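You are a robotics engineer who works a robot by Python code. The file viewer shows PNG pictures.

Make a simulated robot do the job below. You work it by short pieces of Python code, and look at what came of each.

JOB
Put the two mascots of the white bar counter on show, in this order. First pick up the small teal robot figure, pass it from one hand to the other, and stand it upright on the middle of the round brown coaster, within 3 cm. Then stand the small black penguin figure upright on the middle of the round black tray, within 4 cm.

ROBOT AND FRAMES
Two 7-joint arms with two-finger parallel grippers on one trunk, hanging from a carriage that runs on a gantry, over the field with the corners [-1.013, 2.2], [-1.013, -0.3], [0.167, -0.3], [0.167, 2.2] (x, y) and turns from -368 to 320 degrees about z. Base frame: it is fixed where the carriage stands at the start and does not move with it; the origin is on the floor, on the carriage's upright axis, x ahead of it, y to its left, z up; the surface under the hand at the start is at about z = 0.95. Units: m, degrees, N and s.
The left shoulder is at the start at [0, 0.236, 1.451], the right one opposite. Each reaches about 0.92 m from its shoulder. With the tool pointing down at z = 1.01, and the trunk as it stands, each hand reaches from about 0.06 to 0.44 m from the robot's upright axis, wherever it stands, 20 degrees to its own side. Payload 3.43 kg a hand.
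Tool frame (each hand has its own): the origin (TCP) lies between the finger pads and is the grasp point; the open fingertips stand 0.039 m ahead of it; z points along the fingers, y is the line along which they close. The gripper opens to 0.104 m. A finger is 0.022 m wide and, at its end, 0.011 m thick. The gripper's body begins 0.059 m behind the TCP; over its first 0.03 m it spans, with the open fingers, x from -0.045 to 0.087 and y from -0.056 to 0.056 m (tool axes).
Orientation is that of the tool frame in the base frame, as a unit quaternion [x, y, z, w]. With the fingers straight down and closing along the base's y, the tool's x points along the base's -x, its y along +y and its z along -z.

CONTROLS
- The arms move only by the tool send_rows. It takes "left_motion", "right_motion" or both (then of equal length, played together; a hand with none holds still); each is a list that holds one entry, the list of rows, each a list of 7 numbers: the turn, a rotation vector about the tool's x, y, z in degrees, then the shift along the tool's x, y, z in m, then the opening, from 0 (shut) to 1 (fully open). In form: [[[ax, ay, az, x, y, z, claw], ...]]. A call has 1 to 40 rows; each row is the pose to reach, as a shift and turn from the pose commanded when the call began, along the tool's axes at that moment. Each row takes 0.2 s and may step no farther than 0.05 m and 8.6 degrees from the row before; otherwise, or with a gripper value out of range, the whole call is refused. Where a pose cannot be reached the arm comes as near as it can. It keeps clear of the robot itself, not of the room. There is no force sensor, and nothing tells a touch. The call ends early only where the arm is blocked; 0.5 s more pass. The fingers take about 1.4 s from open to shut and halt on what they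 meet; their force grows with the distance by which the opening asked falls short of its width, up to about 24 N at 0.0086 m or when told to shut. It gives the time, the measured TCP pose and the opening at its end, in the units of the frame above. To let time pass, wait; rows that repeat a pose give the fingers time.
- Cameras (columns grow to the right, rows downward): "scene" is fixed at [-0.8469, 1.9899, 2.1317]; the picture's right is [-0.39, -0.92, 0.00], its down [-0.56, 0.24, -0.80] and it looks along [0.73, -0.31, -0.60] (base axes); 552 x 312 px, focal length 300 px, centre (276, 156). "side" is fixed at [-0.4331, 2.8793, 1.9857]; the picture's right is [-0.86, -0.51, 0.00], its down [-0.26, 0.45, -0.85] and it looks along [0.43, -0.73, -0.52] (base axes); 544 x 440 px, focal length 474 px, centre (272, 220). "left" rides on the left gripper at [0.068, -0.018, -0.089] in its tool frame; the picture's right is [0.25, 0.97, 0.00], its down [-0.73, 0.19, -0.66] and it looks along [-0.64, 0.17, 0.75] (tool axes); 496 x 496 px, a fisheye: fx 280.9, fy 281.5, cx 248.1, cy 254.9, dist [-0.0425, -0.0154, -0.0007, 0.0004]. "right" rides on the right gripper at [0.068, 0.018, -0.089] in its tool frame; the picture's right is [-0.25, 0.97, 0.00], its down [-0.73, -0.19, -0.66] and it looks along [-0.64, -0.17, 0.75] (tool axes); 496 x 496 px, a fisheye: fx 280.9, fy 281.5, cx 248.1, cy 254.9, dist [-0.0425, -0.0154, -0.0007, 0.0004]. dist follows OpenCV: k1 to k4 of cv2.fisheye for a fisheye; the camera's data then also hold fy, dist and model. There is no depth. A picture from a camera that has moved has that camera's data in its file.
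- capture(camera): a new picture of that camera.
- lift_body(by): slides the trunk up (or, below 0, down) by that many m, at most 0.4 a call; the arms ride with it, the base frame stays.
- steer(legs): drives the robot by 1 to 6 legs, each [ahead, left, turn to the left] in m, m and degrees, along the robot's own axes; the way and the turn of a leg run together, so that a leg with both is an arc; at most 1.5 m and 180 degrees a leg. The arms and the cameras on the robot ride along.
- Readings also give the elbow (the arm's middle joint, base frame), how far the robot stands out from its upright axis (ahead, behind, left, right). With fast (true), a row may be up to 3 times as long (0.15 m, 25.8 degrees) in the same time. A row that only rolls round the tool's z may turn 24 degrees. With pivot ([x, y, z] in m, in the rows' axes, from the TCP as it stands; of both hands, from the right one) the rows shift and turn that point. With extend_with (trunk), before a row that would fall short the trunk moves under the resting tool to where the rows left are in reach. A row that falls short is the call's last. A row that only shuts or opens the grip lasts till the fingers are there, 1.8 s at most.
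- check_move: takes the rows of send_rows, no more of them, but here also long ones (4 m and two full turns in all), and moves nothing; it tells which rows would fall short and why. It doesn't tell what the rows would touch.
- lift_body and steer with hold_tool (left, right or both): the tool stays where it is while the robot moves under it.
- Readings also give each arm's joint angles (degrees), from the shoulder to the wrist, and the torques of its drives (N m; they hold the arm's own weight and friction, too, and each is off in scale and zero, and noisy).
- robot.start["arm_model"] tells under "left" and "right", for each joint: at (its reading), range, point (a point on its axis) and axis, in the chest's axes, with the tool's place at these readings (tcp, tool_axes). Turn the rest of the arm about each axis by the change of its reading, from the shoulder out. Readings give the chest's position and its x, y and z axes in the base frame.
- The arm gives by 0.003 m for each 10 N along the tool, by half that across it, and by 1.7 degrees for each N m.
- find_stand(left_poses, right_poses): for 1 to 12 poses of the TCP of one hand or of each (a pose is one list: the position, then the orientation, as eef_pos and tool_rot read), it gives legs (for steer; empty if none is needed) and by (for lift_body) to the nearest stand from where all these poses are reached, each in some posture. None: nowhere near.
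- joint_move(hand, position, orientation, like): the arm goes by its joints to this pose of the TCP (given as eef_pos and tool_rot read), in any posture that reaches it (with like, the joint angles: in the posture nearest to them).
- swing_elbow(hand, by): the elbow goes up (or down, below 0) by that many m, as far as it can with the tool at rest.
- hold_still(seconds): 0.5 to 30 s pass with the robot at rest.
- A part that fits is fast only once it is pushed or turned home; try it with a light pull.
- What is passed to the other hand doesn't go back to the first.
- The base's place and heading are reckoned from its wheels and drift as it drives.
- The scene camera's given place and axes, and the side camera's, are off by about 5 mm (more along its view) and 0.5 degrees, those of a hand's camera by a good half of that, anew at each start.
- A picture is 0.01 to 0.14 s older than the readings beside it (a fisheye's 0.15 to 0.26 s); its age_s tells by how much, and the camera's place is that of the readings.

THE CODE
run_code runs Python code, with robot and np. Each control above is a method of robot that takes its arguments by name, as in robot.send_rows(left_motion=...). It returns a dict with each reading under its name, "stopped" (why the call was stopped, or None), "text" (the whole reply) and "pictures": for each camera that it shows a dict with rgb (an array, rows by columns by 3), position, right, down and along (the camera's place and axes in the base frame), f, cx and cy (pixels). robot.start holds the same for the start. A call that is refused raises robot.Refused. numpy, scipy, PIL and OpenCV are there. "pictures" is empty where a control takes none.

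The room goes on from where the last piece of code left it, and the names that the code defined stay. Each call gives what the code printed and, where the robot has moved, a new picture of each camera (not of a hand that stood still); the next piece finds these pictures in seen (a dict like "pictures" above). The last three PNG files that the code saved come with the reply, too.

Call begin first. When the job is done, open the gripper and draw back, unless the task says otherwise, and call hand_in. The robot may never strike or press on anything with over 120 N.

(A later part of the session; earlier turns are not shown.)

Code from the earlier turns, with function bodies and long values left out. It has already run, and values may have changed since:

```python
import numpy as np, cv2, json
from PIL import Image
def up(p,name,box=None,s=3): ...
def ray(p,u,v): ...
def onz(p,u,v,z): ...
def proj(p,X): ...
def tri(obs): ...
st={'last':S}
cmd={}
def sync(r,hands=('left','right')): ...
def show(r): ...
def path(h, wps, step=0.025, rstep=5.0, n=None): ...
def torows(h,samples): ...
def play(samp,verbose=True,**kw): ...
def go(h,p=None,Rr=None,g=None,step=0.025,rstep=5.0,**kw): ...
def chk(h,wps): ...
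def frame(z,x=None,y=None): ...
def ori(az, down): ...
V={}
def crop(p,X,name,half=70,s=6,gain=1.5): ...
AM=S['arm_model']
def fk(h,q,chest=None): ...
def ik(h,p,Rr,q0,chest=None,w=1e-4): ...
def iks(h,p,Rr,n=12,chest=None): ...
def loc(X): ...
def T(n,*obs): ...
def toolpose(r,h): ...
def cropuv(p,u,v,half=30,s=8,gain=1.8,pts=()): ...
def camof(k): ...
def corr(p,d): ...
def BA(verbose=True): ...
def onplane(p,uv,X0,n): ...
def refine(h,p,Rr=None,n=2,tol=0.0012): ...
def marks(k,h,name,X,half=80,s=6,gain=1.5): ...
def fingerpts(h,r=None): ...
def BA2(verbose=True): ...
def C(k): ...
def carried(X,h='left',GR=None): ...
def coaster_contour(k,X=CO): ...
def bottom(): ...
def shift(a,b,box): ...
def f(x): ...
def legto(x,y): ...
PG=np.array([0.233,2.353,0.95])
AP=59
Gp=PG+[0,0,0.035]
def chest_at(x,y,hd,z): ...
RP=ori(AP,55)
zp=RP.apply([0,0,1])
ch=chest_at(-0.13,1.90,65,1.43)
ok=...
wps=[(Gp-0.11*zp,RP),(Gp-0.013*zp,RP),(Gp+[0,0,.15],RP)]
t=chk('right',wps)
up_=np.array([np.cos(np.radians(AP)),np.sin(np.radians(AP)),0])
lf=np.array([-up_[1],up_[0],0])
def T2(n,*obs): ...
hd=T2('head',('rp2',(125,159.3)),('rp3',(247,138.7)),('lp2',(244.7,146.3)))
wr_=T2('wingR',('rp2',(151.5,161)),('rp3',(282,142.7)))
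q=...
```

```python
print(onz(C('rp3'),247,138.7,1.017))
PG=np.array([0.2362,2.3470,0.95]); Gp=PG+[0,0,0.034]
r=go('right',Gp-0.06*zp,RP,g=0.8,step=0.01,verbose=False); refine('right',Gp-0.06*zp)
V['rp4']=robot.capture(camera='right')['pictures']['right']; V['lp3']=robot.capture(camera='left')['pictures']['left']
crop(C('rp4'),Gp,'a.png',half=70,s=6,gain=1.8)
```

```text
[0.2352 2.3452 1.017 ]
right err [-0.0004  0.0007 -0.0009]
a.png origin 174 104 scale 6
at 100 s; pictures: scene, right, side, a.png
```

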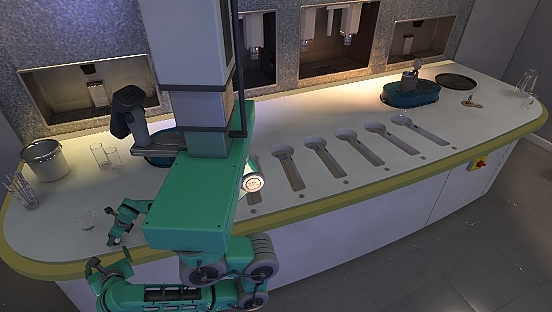

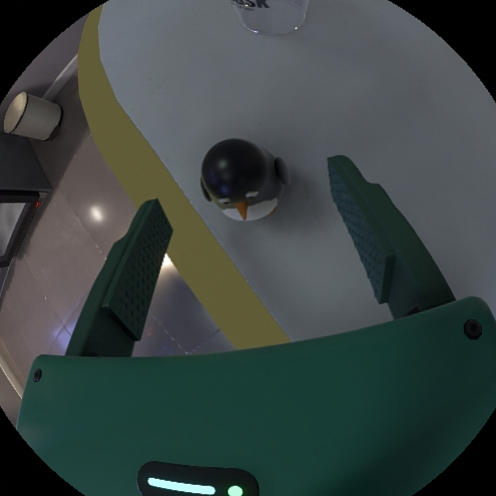

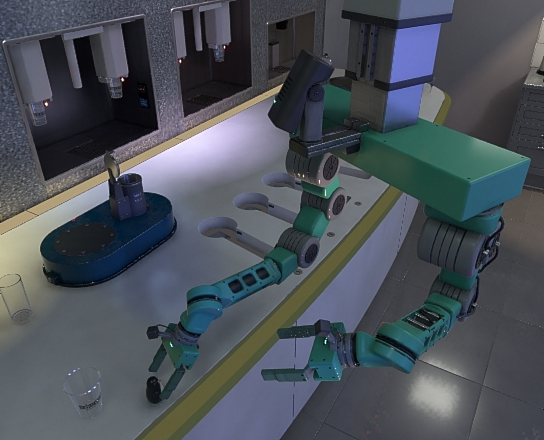

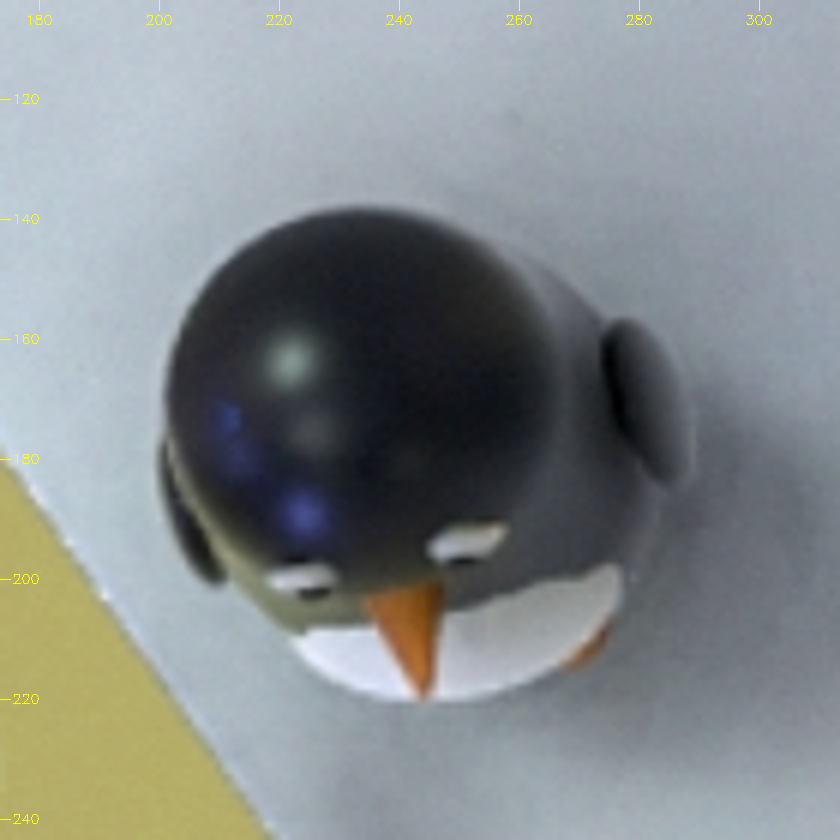

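```python
hd=T2('head',('rp2',(125,159.3)),('rp3',(247,138.7)),('rp4',(234,170.5)))
T2('head',('rp3',(247,138.7)),('rp4',(234,170.5)))
wr_=T2('wingR',('rp2',(151.5,161)),('rp3',(282,142.7)),('rp4',(281.3,170.7)))
W=[]
for q in((200.8,188),(288,170)):
    X=onz(C('rp4'),*q,0.982); d=X-PG; print(X,np.round([d@up_,d@lf],4)); W.append(X)
Wm=np.mean(W,0);print(Wm, onz(C('rp4'),234,170.5,1.016))
PG=np.array([Wm[0],Wm[1],0.95]); Gp=PG+[0,0,0.035]
off=cmd['right']['p']-np.array(st['last']['right_eef_pos'])
r=go('right',Gp-0.012*zp+off,RP,g=0.7,step=0.006,verbose=False); refine('right',Gp-0.012*zp); show(st['last'])
V['rp5']=robot.capture(camera='right')['pictures']['right']; V['lp4']=robot.capture(camera='left')['pictures']['left']
p,Rr=toolpose(st['last'],'right')
Image.fromarray(cropuv(V['rp5'],245,225,110,4,1.8,[proj(C('rp5'),p+Rr.apply([0,y,0.012])) for y in(-.025,0,.025)])).save('a.png')
Image.fromarray(cropuv(V['lp4'],245,150,40,10,2.0)).save('b.png')
```

```text
head [0.235  2.3464 1.0096] [-0.0011  0.0007] [0.0006 0.0015 0.001 ]
head [0.2344 2.3417 1.0268] [-0.0055 -0.0012] [0.0004 0.0004]
wingR [0.254  2.335  0.9816] [-0.0011 -0.0214] [0.0008 0.0018 0.0011]
[0.2126 2.3596 0.982 ] [-0.0013  0.0267]
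[0.2562 2.3319 0.982 ] [-0.0026 -0.0249]
[0.2344 2.3458 0.982 ] [0.2343 2.3442 1.016 ]
right err [-0.0005 -0.0003  0.001 ]
left [-0.1106, 2.2775, 1.2517] [0.814, 0.102, 0.568, -0.07] w 0.1037 q [18.7, -66.7, 64.1, 117.1, 91.4, -96.2, 150.2] elbow [-0.3508, 1.8755, 1.2035]
right [0.2304, 2.3396, 0.9958] [0.83, 0.472, 0.26, -0.147] w 0.0724 q [-15.8, -17.0, 53.7, 59.7, 145.8, 75.5, 1.8] elbow [0.1019, 1.8595, 1.1655]
t 102.5 base [-0.1248, 1.8861, 64.4] chest [-0.1249, 1.8877, 1.4292] stopped None
at 103 s; pictures: scene, right, side, a.png, b.png
```

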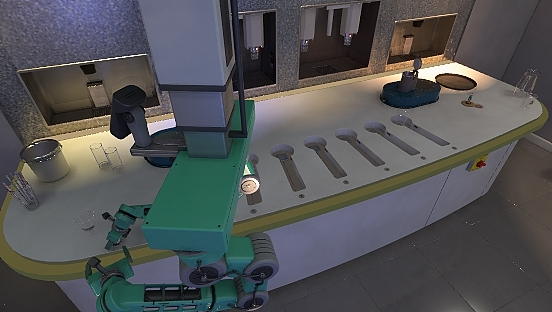

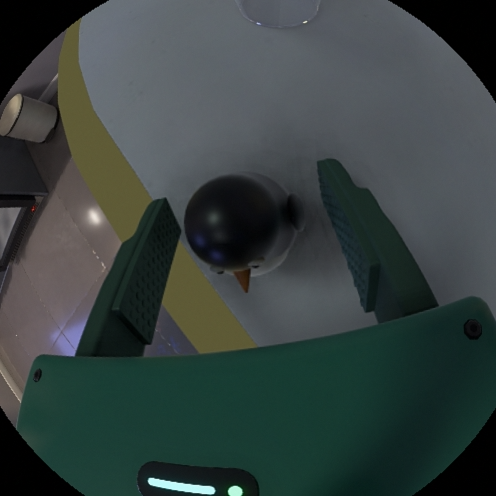

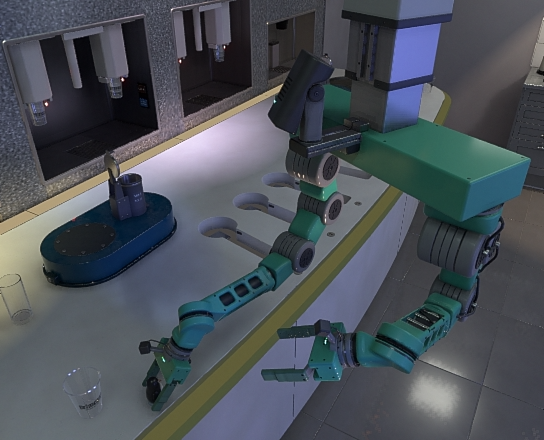

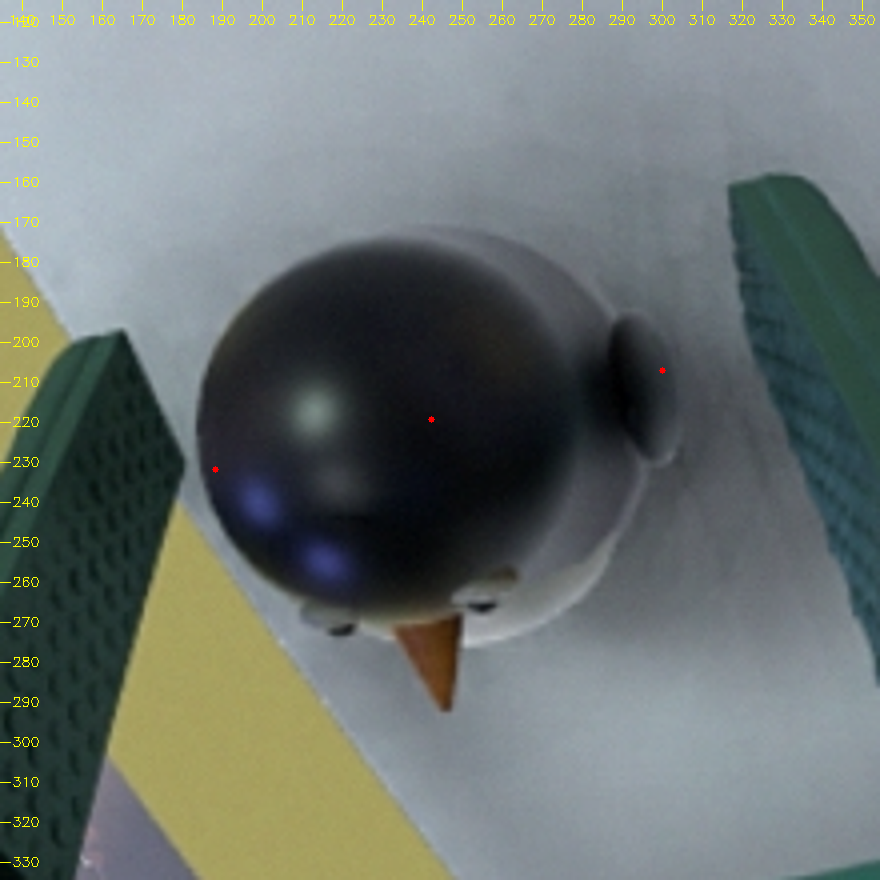

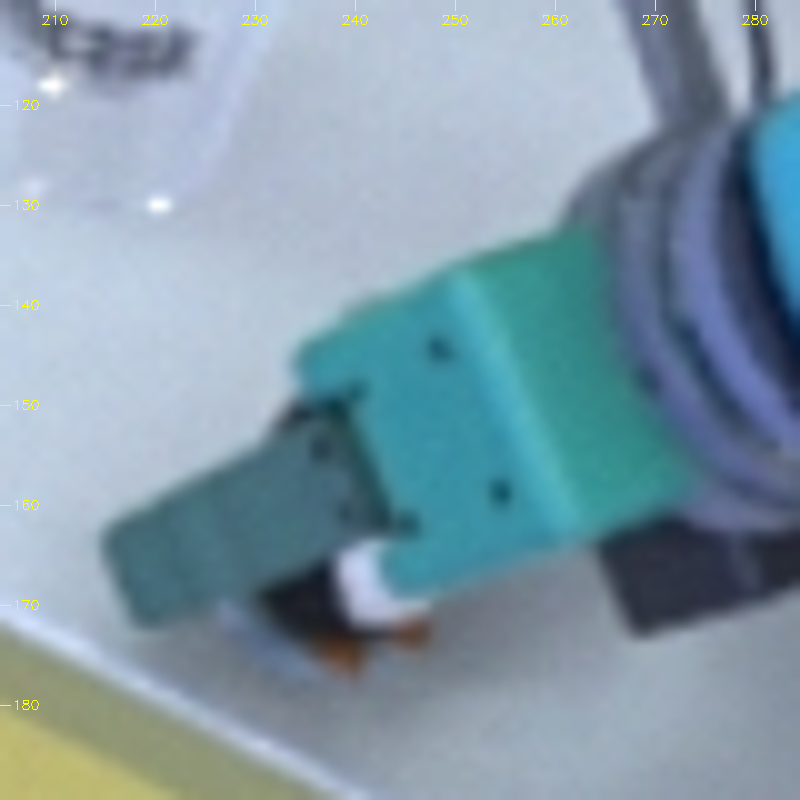

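```python
wr_=T2('wingR',('rp2',(151.5,161)),('rp3',(282,142.7)),('rp4',(281.3,170.7)),('rp5',(296,211.3)))
hd=T2('head',('rp2',(125,159.3)),('rp3',(247,138.7)),('rp4',(234,170.5)),('rp5',(231,221.5)))
p,Rr=toolpose(st['last'],'right'); print(Rr.inv().apply(wr_-p),Rr.inv().apply(hd-p))
r=play({'right':path('right',[(None,None,0.58),(None,None,0.53),(None,None,0.49),(None,None,0.45),(None,None,0.40),(None,None,0.30)],n=2)})
V['rp6']=robot.capture(camera='right')['pictures']['right']
GR2=toolpose(r,'right')
Image.fromarray(cropuv(V['rp6'],245,225,110,4,1.8)).save('a.png')
```

```text
wingR [0.2537 2.3339 0.9837] [-0.0003 -0.0226] [0.001  0.0023 0.0007 0.0015]
head [0.2347 2.3455 1.0114] [-0.0001 -0.0004] [0.001  0.0018 0.0005 0.0013]
[-0.0011  0.0229  0.014 ] [ 0.0149  0.0007 -0.0086]
left [-0.1106, 2.2775, 1.2517] [0.814, 0.102, 0.568, -0.07] w 0.1037 q [18.7, -66.7, 64.1, 117.1, 91.4, -96.2, 150.2] elbow [-0.3508, 1.8755, 1.2035]
right [0.2306, 2.3396, 0.9955] [0.83, 0.472, 0.26, -0.147] w 0.0511 q [-15.8, -17.0, 53.7, 59.7, 145.8, 75.4, 1.8] elbow [0.1019, 1.8595, 1.1655]
t 106.3 base [-0.1248, 1.8861, 64.4] chest [-0.1249, 1.8877, 1.4292] stopped None
at 106 s; pictures: scene, right, side, a.png
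```

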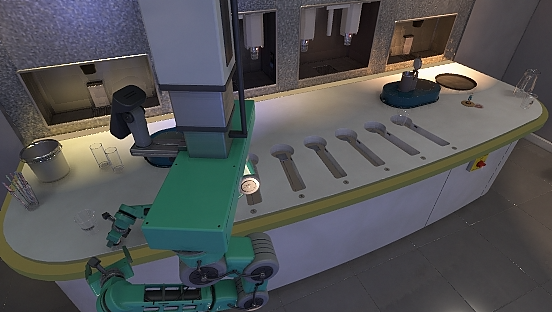

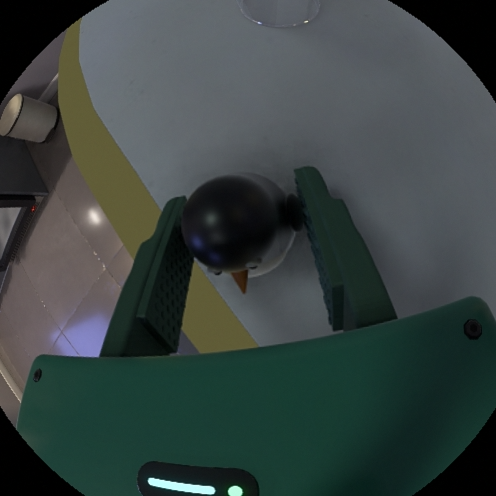

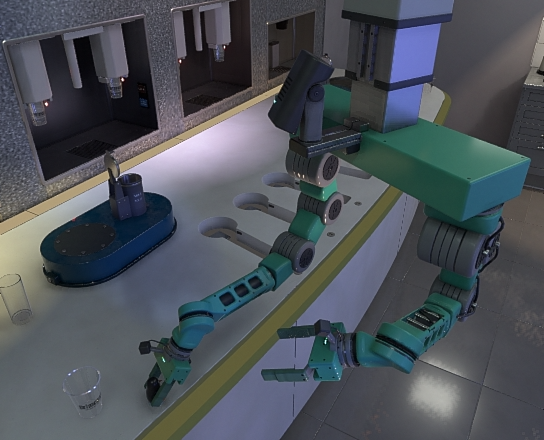

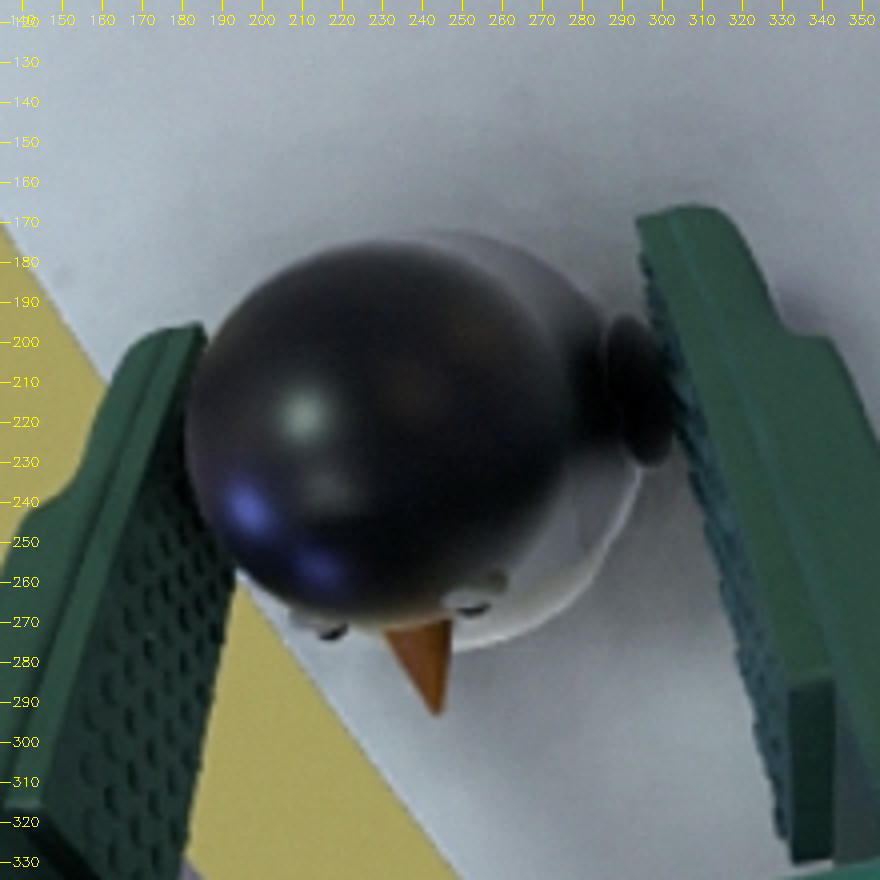

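```python
r=go('right',cmd['right']['p']+[0,0,0.02],step=0.004,verbose=False)
r=robot.hold_still(seconds=1.0); st['last']=r
im=robot.capture(camera='right')['pictures']['right']; s1=shift(V['rp6'],im,(222,255,262,296)); print(r['right_width'],s1)
if abs(s1).max()<3 and r['right_width']>0.047:
    r=go('right',np.array([0.27,2.22,1.17]),step=0.012)
    im=robot.capture(camera='right')['pictures']['right']; print(shift(V['rp6'],im,(222,255,262,296)))
V['rp7']=im; V['lp5']=robot.capture(camera='left')['pictures']['left']
Image.fromarray(cropuv(im,245,225,110,4,1.8)).save('a.png')
crop(C('lp5'),st['last']['right_eef_pos'],'b.png',half=45,s=9,gain=2)
```

```text
0.0511 [-0.03  0.27]
left [-0.1105, 2.2775, 1.2516] [0.813, 0.102, 0.568, -0.07] w 0.1037 q [18.7, -66.7, 64.1, 117.1, 91.4, -96.2, 150.2] elbow [-0.3508, 1.8755, 1.2035]
right [0.2692, 2.2189, 1.1693] [0.829, 0.472, 0.26, -0.148] w 0.0307 q [-5.9, -43.0, 73.5, 89.3, 141.6, 103.1, -22.9] elbow [0.091, 1.7873, 1.1926]
t 112.5 base [-0.1248, 1.8861, 64.4] chest [-0.1249, 1.8877, 1.4292] stopped None
[ 10.96 -18.39]
b.png origin 296 59 scale 9
at 113 s; pictures: scene, right, side, a.png, b.png
```

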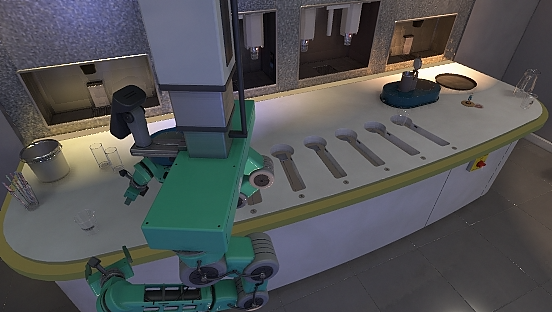

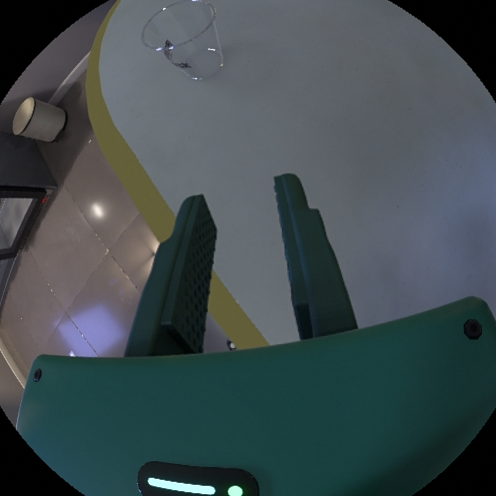

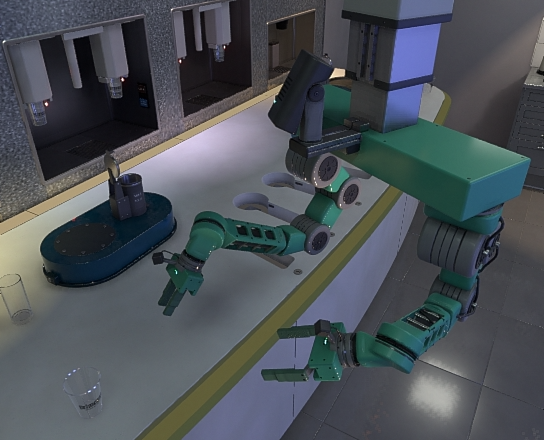

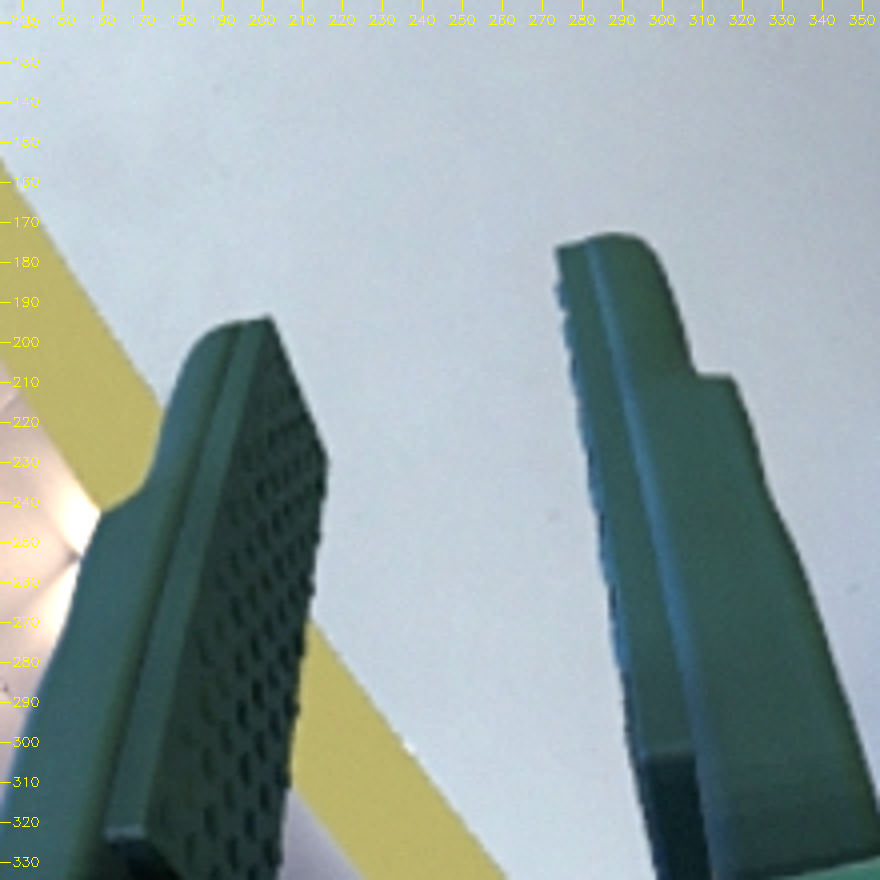

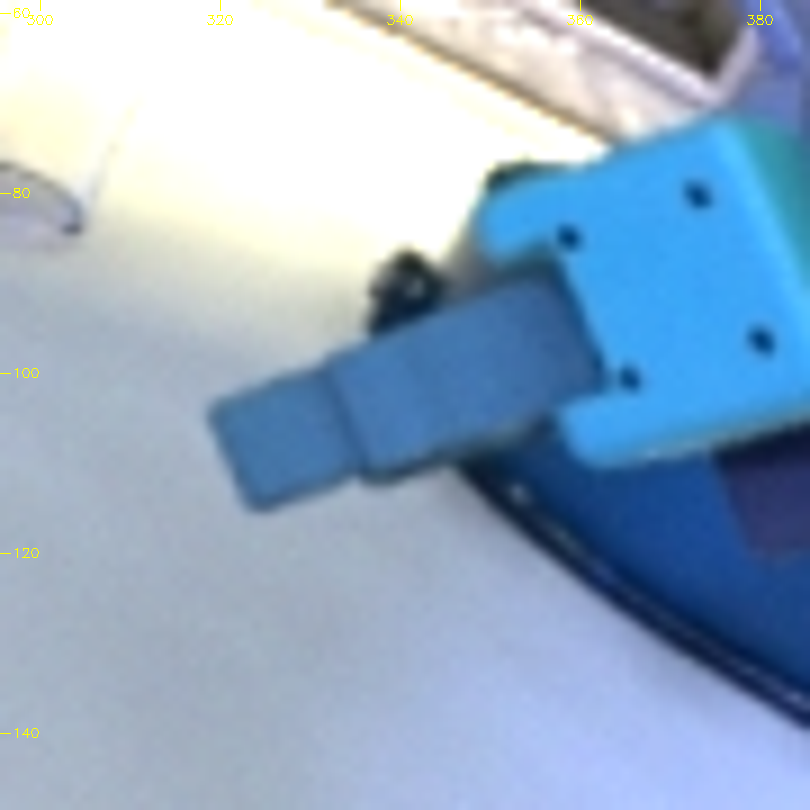

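```python
Image.fromarray(cropuv(V['rp7'],231,340,25,14,2.5)).save('a.png')
print(onz(C('rp7'),231,345,0.02), proj(C('lp5'),onz(C('rp7'),231,345,0.02)))
Image.fromarray(np.clip(V['lp5']['rgb']*1.6,0,255).astype(np.uint8)).resize((992,992),Image.BICUBIC).save('b.png')
print(st['last']['trunk travel left (down, up)'],st['last']['chest position'])
```

```text
[-0.3252  1.9437  0.02  ] [234.3428 438.4463]
[-0.442, 0.198] [-0.1249, 1.8877, 1.4292]
at 113 s; pictures: a.png, b.png
```

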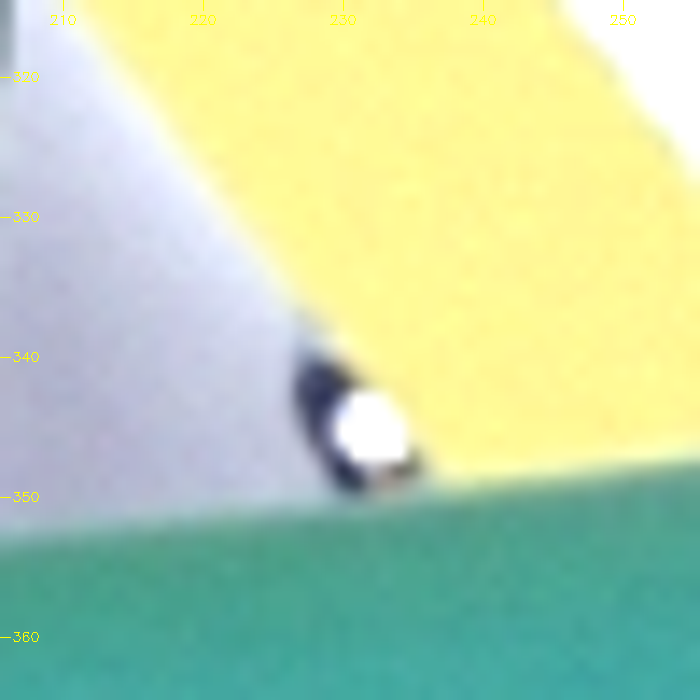

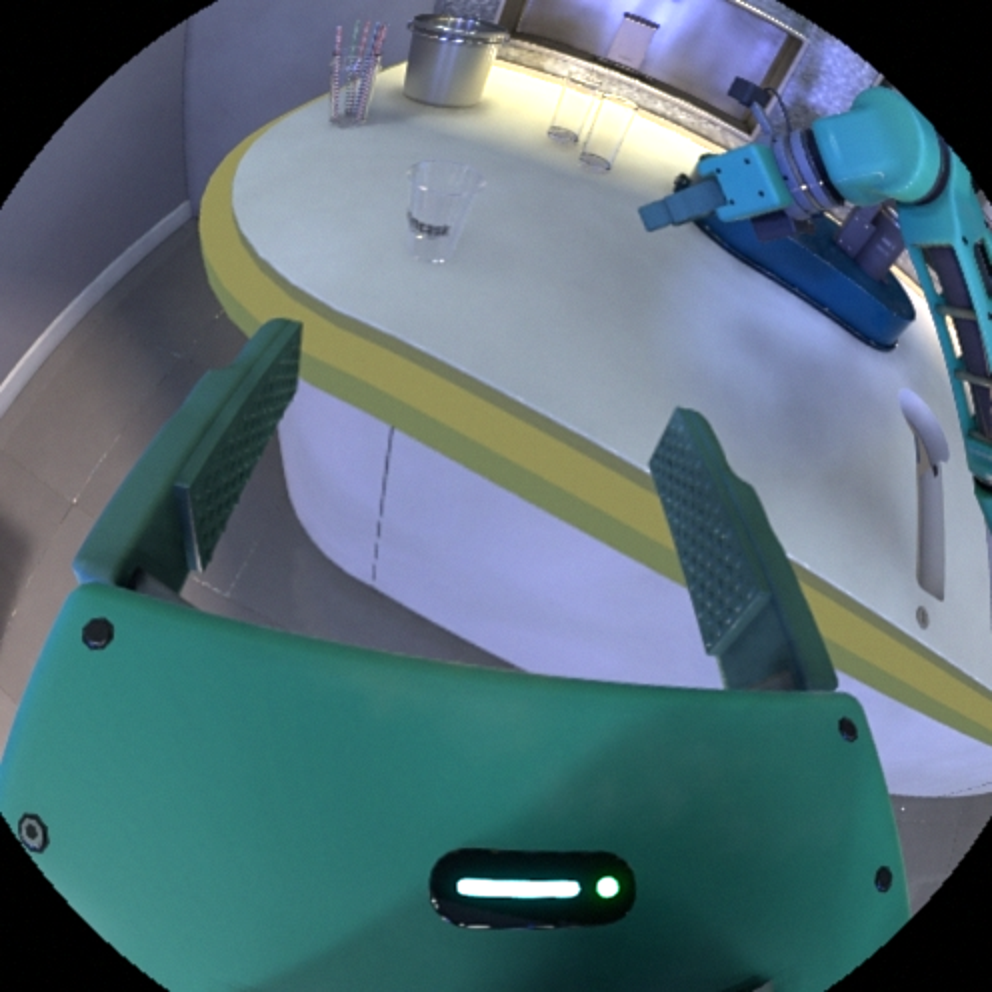

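```python
print('bin',onz(C('rp7'),58,125,0),'fridge',onz(C('rp7'),55,190,0),onz(C('rp7'),45,205,0),onz(C('rp1'),60,285,0),onz(C('rp1'),52,310,0))
print('cabinet base',[np.round(onz(C('lp5'),*q,0),2) for q in((165,278),(187,290),(230,315),(262,333),(470,398))])
print('edge',[np.round(onz(C('lp5'),*q,.93),2) for q in((150,177),(250,233),(330,275),(490,362))])
ch=chest_at(0,0,0,0.987)
def low(q): return fk('right',q,ch)[0][2]
from scipy.optimize import minimize
s=minimize(low,[0,0,-10,20,0,10,0],bounds=AM['right']['range']); print(s.fun,np.round(s.x,1),fk('right',s.x,ch)[0],fk('right',s.x,ch)[1].as_matrix())
for z in(0.10,0.08,0.07,0.06,0.05):
    r=robot.find_stand(right_poses=[[-0.325,1.944,z,0,1,0,0]]); print(z,r['text'] if r else r)
```

```text
bin [-0.3279  3.7539  0.    ] fridge [-0.6115  3.3744  0.    ] [-0.7548  3.387   0.    ] [-0.6299  3.4008  0.    ] [-0.8485  3.4446  0.    ]
cabinet base [array([0.3 , 2.56, 0.  ]), array([0.29, 2.43, 0.  ]), array([0.26, 2.18, 0.  ]), array([ 0.24,  1.99, -0.  ]), array([ 0.21, -0.02,  0.  ])]
edge [array([0.15, 2.5 , 0.93]), array([0.12, 2.27, 0.93]), array([0.11, 2.1 , 0.93]), array([0.07, 1.43, 0.93])]
0.06643304458630317 [  0.   -0.2 -12.8  18.7   0.1  -6.6  -0. ] [-0.0002 -0.2364  0.0664] [[-0.9985 -0.0552 -0.0003]
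 [-0.0552  0.9985 -0.0026]
 [ 0.0004 -0.0026 -1.    ]]
0.1 legs: None
by: None
0.08 legs: None
by: None
0.07 legs: None
by: None
0.06 legs: None
by: None
0.05 legs: None
by: None
at 113 s; pictures: scene, side
```

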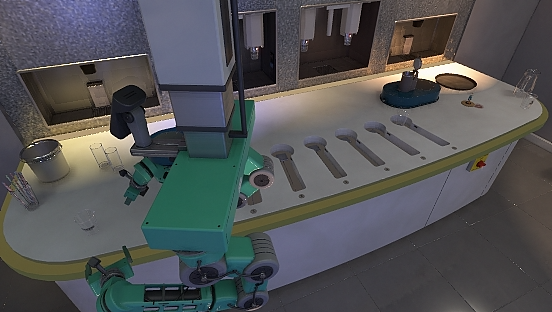

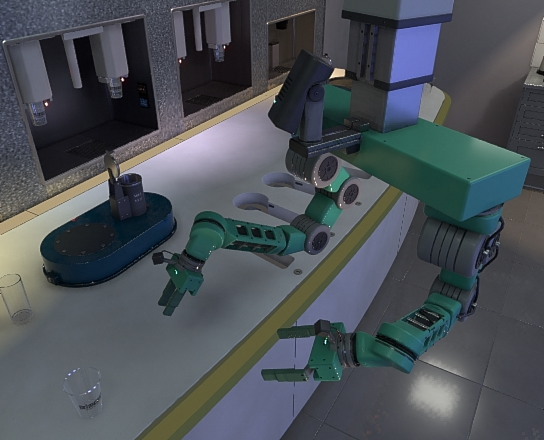

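```python
r=robot.steer(legs=[legto(-0.56,1.70),[0,0,90-st['last']['robot x, y, heading'][2]]]); sync(r); show(r); print(r['stands out'])
V['rf0']=robot.capture(camera='right')['pictures']['right'];V['lf0']=robot.capture(camera='left')['pictures']['left']
crop(C('rf0'),[-0.325,1.944,0.02],'a.png',half=25,s=14,gain=2)
```

```text
left [-0.7123, 2.0612, 1.2516] [0.77, 0.283, 0.537, -0.196] w 0.1037 q [18.7, -66.7, 64.1, 117.1, 91.4, -96.2, 150.2] elbow [-0.7529, 1.5924, 1.2038]
right [-0.3428, 2.1728, 1.1688] [0.703, 0.645, 0.222, -0.202] w 0.0307 q [-6.0, -42.9, 73.5, 89.2, 141.5, 103.2, -22.9] elbow [-0.3204, 1.712, 1.1923]
t 116.7 base [-0.5568, 1.705, 89.8] chest [-0.5539, 1.7036, 1.4277] stopped None
[0.496, 0.222, 0.364, 0.314]
a.png origin 277 245 scale 14
at 117 s; pictures: scene, right, left, side, a.png
```

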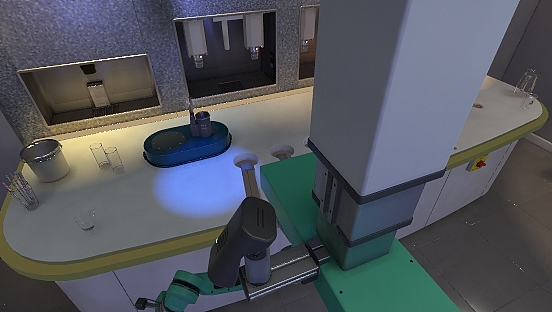

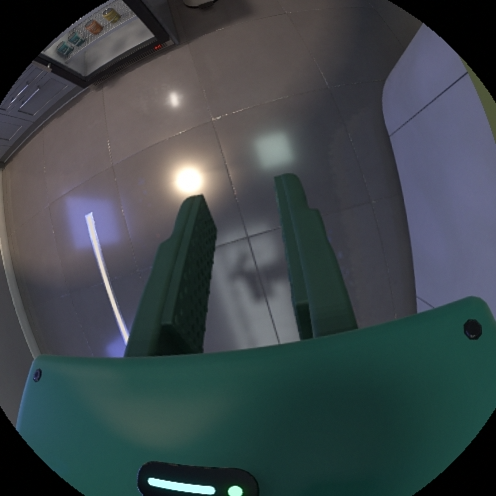

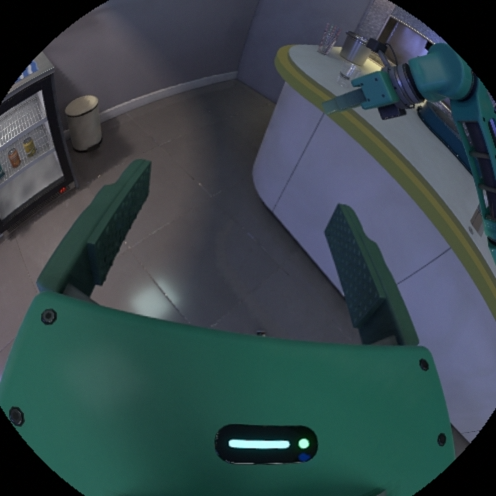

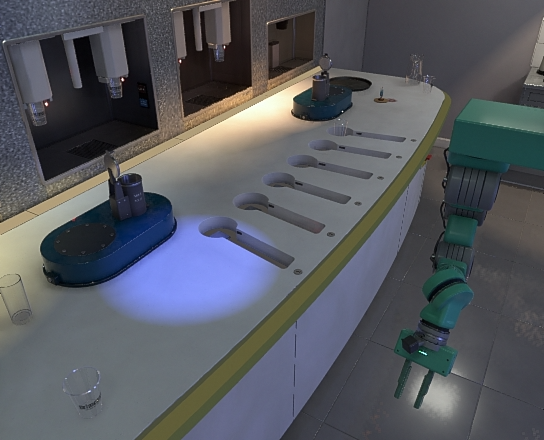

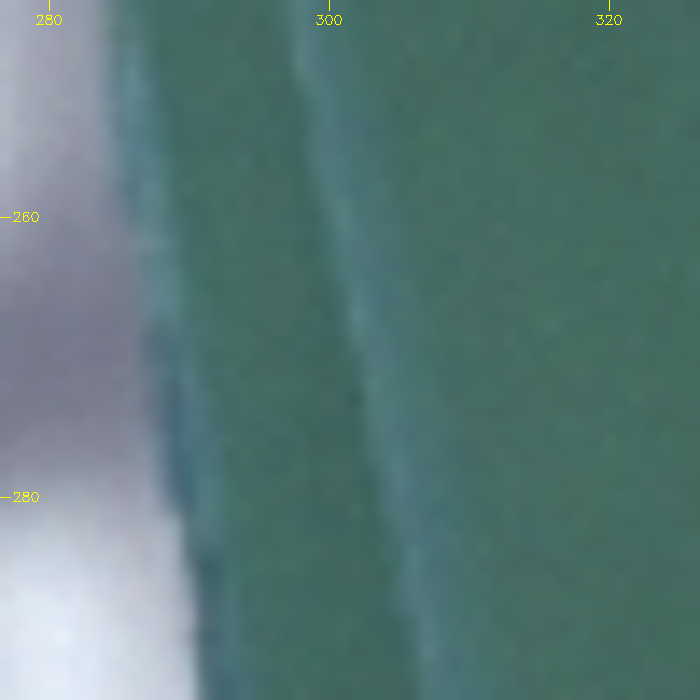

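```python
a=onz(C('rp7'),227.5,338.5,0.02);b=onz(C('rp7'),234,350,0.02);print(a,b,np.degrees(np.arctan2(*(b-a)[1::-1])))
print(onz(C('lf0'),262,335,0.03))
r=play({'right':path('right',[(None,None,1.0)],n=1)},verbose=False)
r=robot.lift_body(by=-0.3); sync(r); show(r); print(r['trunk travel left (down, up)'])
pT=np.array([-0.32,1.80,0.33]); oT=ori(270,90)
qT,e=ik('right',pT,oT,[0,-10,10,40,5,-35,0]);print(np.round(qT),e)
q0=np.array(r['right_joint angles'])
for t in np.linspace(0,1,7):
    a,b,pp=fk('right',q0+(qT-q0)*t); print(np.round(a,3),np.round(pp[3],2))
```

```text
[-0.3138  1.981   0.02  ] [-0.333   1.9135  0.02  ] -105.90251246744673
[-0.2894  1.9501  0.03  ]
left [-0.7122, 2.0616, 0.9493] [0.77, 0.283, 0.537, -0.196] w 0.1037 q [18.7, -66.1, 63.3, 117.4, 91.4, -96.2, 150.2] elbow [-0.752, 1.5913, 0.9075]
right [-0.3425, 2.1731, 0.8697] [0.703, 0.645, 0.222, -0.202] w 0.1036 q [-6.0, -42.6, 72.7, 89.6, 141.6, 103.0, -22.9] elbow [-0.3199, 1.706, 0.8921]
t 122.5 base [-0.5569, 1.705, 89.9] chest [-0.5536, 1.7035, 1.1319] stopped None
[-0.142, 0.498]
[ -1. -35.   7.  73.  14. -52.  15.] 6.953234230211612e-08
[-0.343  2.173  0.87 ] [-0.32  1.71  0.89]
[-0.241  2.197  0.826] [-0.32  1.69  0.87]
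[-0.218  2.21   0.804] [-0.31  1.66  0.86]
[-0.269  2.21   0.736] [-0.31  1.64  0.85]
[-0.34   2.155  0.595] [-0.31  1.62  0.84]
[-0.368  2.009  0.431] [-0.31  1.59  0.84]
[-0.32  1.8   0.33] [-0.31  1.56  0.84]
at 122 s; pictures: scene, right, left, side
```

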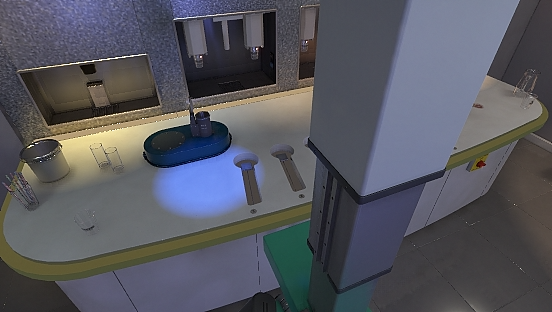

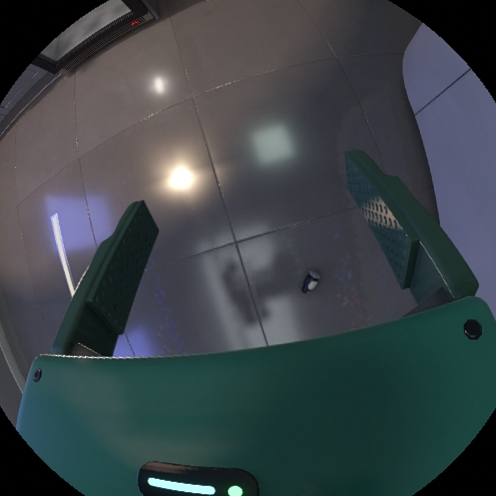

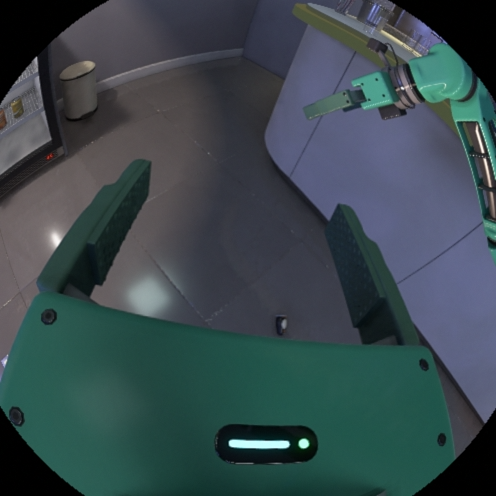

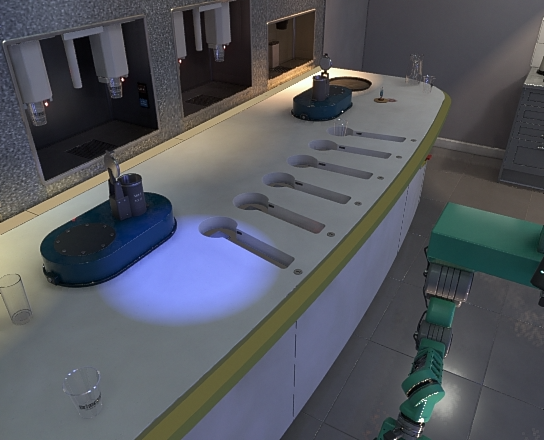

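```python
V['rf1']=seen['right'];V['lf1']=seen['left']
print(tri([(C('rf1'),311,281),(C('lf1'),282,325)]))
r=robot.joint_move(hand='right',position=list(map(float,pT)),orientation=list(map(float,oT.as_quat())),like=list(map(float,qT)))
sync(r); show(r); print(r['trunk travel left (down, up)'])
V['rf2']=robot.capture(camera='right')['pictures']['right']
crop(C('rf2'),[-0.30,1.95,0.02],'a.png',half=45,s=9,gain=2.2)
```

```text
(array([-0.3031,  1.9455,  0.0196]), [0.004241174239202417, 0.004241174239202962])
left [-0.7121, 2.0605, 0.9529] [0.77, 0.283, 0.537, -0.196] w 0.1037 q [18.7, -67.6, 65.6, 116.9, 91.5, -96.3, 150.5] elbow [-0.7509, 1.5923, 0.9008]
right [-0.3206, 1.7989, 0.3302] [-0.706, 0.708, 0.0, -0.002] w 0.1036 q [-1.1, -42.0, 18.9, 67.1, 13.7, -51.4, 14.5] elbow [-0.3148, 1.5667, 0.8402]
t 127.0 base [-0.5569, 1.705, 89.9] chest [-0.5536, 1.7035, 1.1266] stopped None
[-0.139, 0.501]
a.png origin 213 150 scale 9
at 127 s; pictures: scene, right, side, a.png
```

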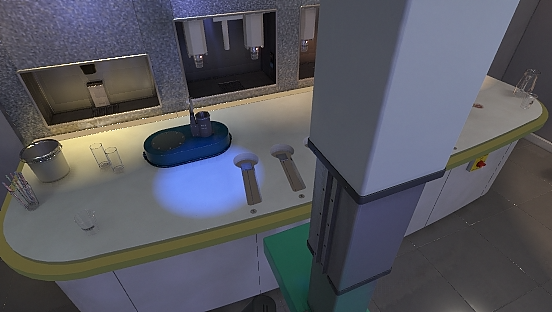

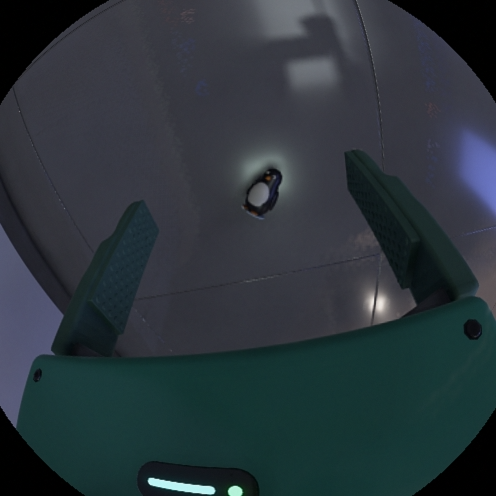

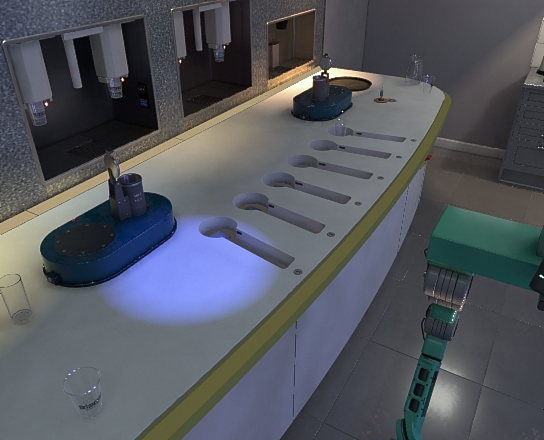

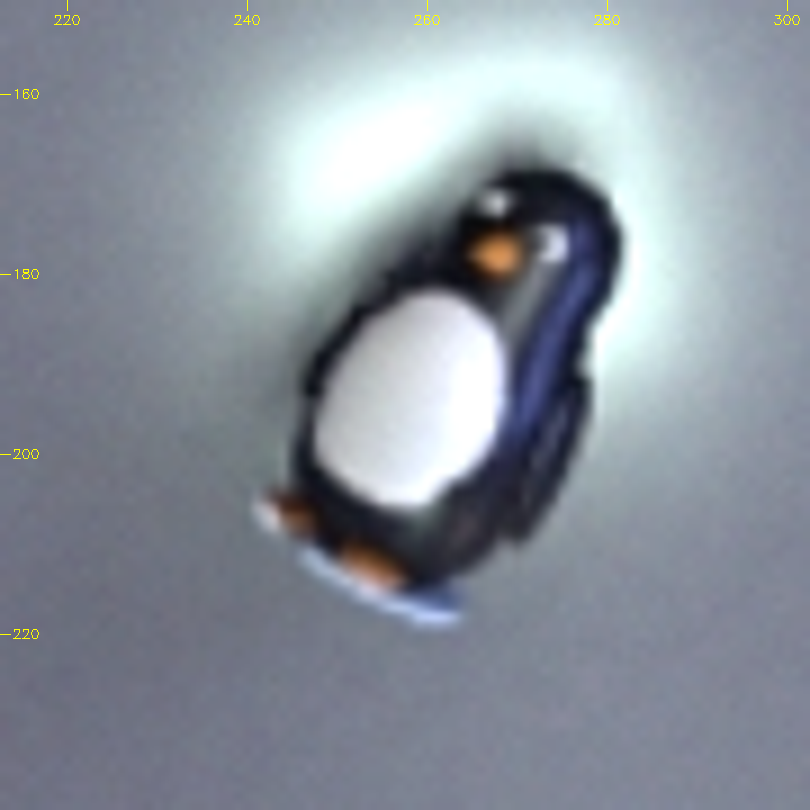

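```python
r=robot.lift_body(by=-0.139); sync(r); show(r); print(r['trunk travel left (down, up)'])
V['rf3']=robot.capture(camera='right')['pictures']['right']
def shoulder(h='right'):
    r=st['last']; return np.array(r['chest position'])+np.array(r['chest axes']).T@np.array([0,-.2359 if h=='right' else .2359,0])
sh=shoulder();print(sh)
for z in(0.12,0.10,0.09,0.08,0.075,0.07,0.066,0.06):
    print(z,chk('right',[([sh[0],sh[1],0.15],oT),([sh[0],sh[1],z],oT)]))
crop(C('rf3'),[-0.30,1.95,0.02],'a.png',half=50,s=9,gain=2.2)
```

```text
left [-0.7115, 2.0611, 0.8117] [0.77, 0.282, 0.538, -0.195] w 0.1037 q [18.7, -66.3, 64.1, 117.5, 91.5, -96.6, 150.9] elbow [-0.7514, 1.593, 0.7581]
right [-0.3199, 1.8006, 0.1921] [-0.706, 0.708, 0.0, -0.002] w 0.1036 q [-1.0, -41.8, 18.7, 67.0, 13.6, -51.3, 14.3] elbow [-0.3157, 1.5674, 0.7015]
t 129.1 base [-0.5569, 1.705, 89.9] chest [-0.5533, 1.7033, 0.9882] stopped None
[0.0, 0.64]
[-0.3174  1.7028  0.9882]
0.12 every row is in reach
0.1 every row is in reach
0.09 every row is in reach
0.08 every row is in reach
0.075 every row is in reach
0.07 every row is in reach
0.066 right hand would fall short: row 2 (row 2: the arm is stretched; short by 0.004 m and 0.0 degrees; no clear posture reaches the last pose from here; with extend_with the robot looks for a place from which the rows are in reach)
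0.06 right hand would fall short: row 2 (row 2: the arm is stretched; short by 0.01 m and 0.0 degrees; no clear posture reaches the last pose from here; with extend_with the robot looks for a place from which the rows are in reach)
a.png origin 212 200 scale 9
at 129 s; pictures: scene, right, left, side, a.png
```

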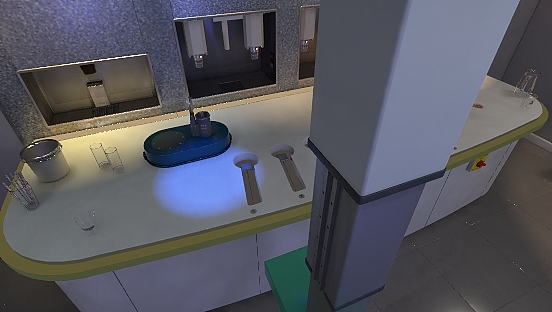

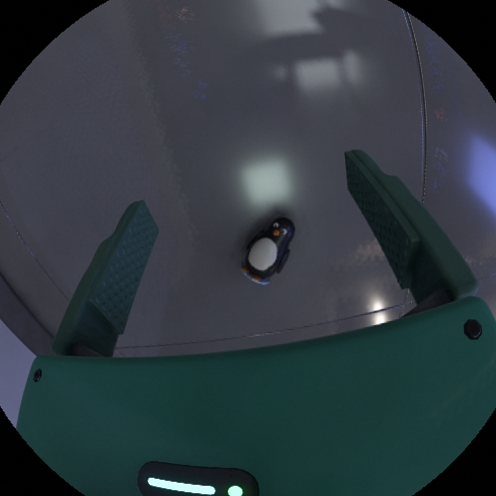

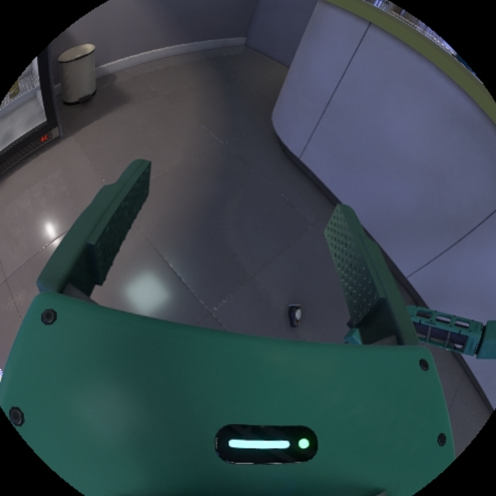

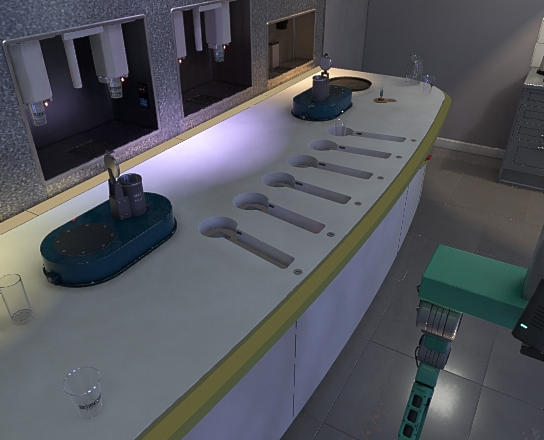

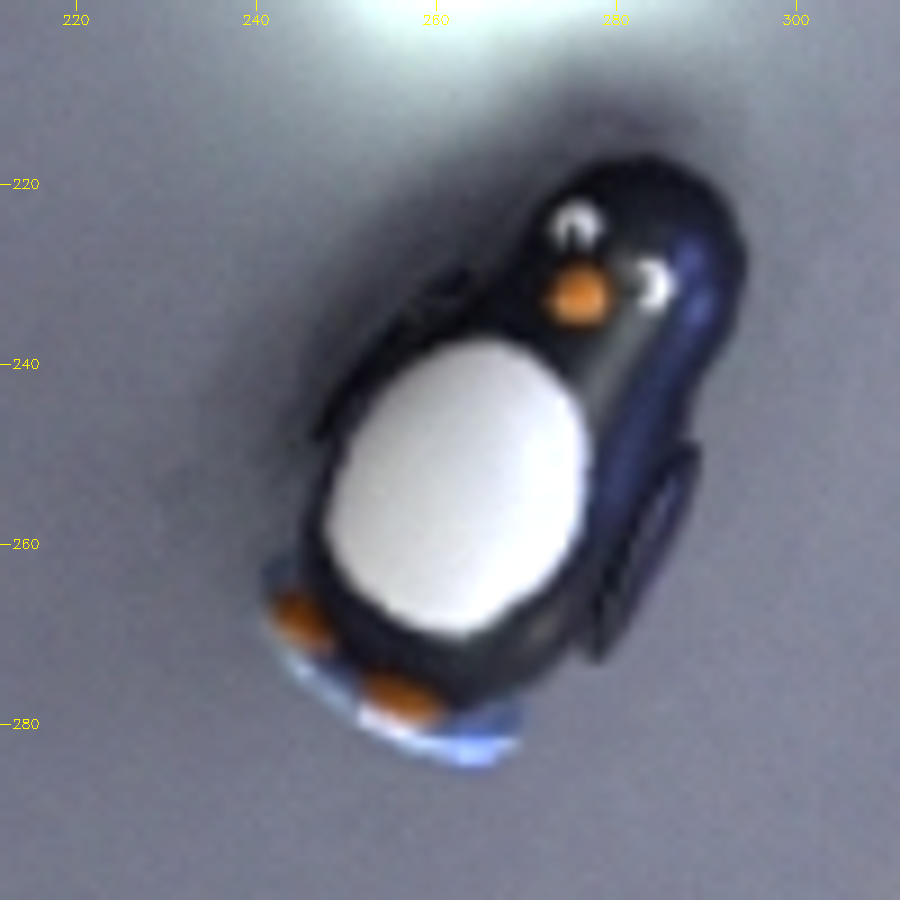

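```python
r=play({'right':path('right',[([sh[0],sh[1],0.13],oT,None),([sh[0],sh[1],0.08],oT,None)],step=0.01)})
V['rf4']=robot.capture(camera='right')['pictures']['right']
r=go('right',[sh[0],sh[1],0.071],oT,step=0.003)
r=go('right',[sh[0],sh[1],0.066],oT,step=0.0025)
print(r['text'])
V['rf5']=robot.capture(camera='right')['pictures']['right']
crop(C('rf5'),[-0.30,1.95,0.02],'a.png',half=45,s=9,gain=2.2)
```

```text
left [-0.7119, 2.0613, 0.8113] [0.771, 0.282, 0.537, -0.195] w 0.1037 q [18.7, -66.3, 64.0, 117.5, 91.5, -96.6, 150.9] elbow [-0.7514, 1.593, 0.7581]
right [-0.3176, 1.7023, 0.0771] [0.709, -0.705, -0.002, -0.003] w 0.1036 q [-19.3, -17.0, 0.0, 31.2, 3.2, -16.1, 23.8] elbow [-0.2998, 1.6473, 0.666]
t 133.0 base [-0.5569, 1.705, 89.9] chest [-0.5537, 1.7035, 0.988] stopped None
left [-0.7114, 2.0613, 0.8116] [0.771, 0.282, 0.537, -0.196] w 0.1037 q [18.6, -66.3, 64.1, 117.4, 91.5, -96.5, 150.9] elbow [-0.7514, 1.593, 0.7581]
right [-0.3168, 1.7017, 0.0706] [0.709, -0.705, -0.001, -0.002] w 0.1036 q [-20.3, -9.9, -4.5, 24.4, 1.3, -11.2, 24.1] elbow [-0.3091, 1.6725, 0.665]
t 134.4 base [-0.5569, 1.705, 89.9] chest [-0.5533, 1.7034, 0.9879] stopped None
left [-0.7114, 2.0613, 0.8116] [0.77, 0.282, 0.537, -0.196] w 0.1037 q [18.6, -66.3, 64.1, 117.4, 91.5, -96.5, 150.9] elbow [-0.7514, 1.593, 0.7581]
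right [-0.3161, 1.7017, 0.0663] [0.709, -0.705, -0.001, -0.002] w 0.1036 q [-21.0, -3.9, -8.5, 19.0, -0.2, -7.3, 24.3] elbow [-0.3137, 1.6946, 0.6591]
t 135.3 base [-0.5568, 1.705, 89.9] chest [-0.5533, 1.7034, 0.9879] stopped None
clock: 135.3
left_eef_pos: [-0.7114, 2.0613, 0.8116]
left_tool_rot: [0.77, 0.282, 0.537, -0.196]
left_width: 0.1037
left_joint angles: [18.6, -66.3, 64.1, 117.4, 91.5, -96.5, 150.9]
left_joint torques: [-0.36, 0.94, 10.64, 9.38, 0.96, 1.04, 0.08]
left_elbow: [-0.7514, 1.593, 0.7581]
right_eef_pos: [-0.3161, 1.7017, 0.0663]
right_tool_rot: [0.709, -0.705, -0.001, -0.002]
right_width: 0.1036
right_joint angles: [-21.0, -3.9, -8.5, 19.0, -0.2, -7.3, 24.3]
right_joint torques: [-0.04, -0.43, 0.68, 0.93, -0.1, 0.06, -0.01]
right_elbow: [-0.3137, 1.6946, 0.6591]
right joints allow a turn about the tool's z of: [0.0, 0.0]
trunk travel left (down, up): [0.0, 0.64]
robot x, y, heading: [-0.5568, 1.705, 89.9]
stands out: [0.431, 0.222, 0.364, 0.327]
chest position: [-0.5533, 1.7034, 0.9879]
chest axes: [[0.0023, 1.0, 0.0002], [-1.0, 0.0023, 0.0001], [0.0001, -0.0002, 1.0]]
a.png origin 240 333 scale 9
at 135 s; pictures: scene, right, side, a.png
```

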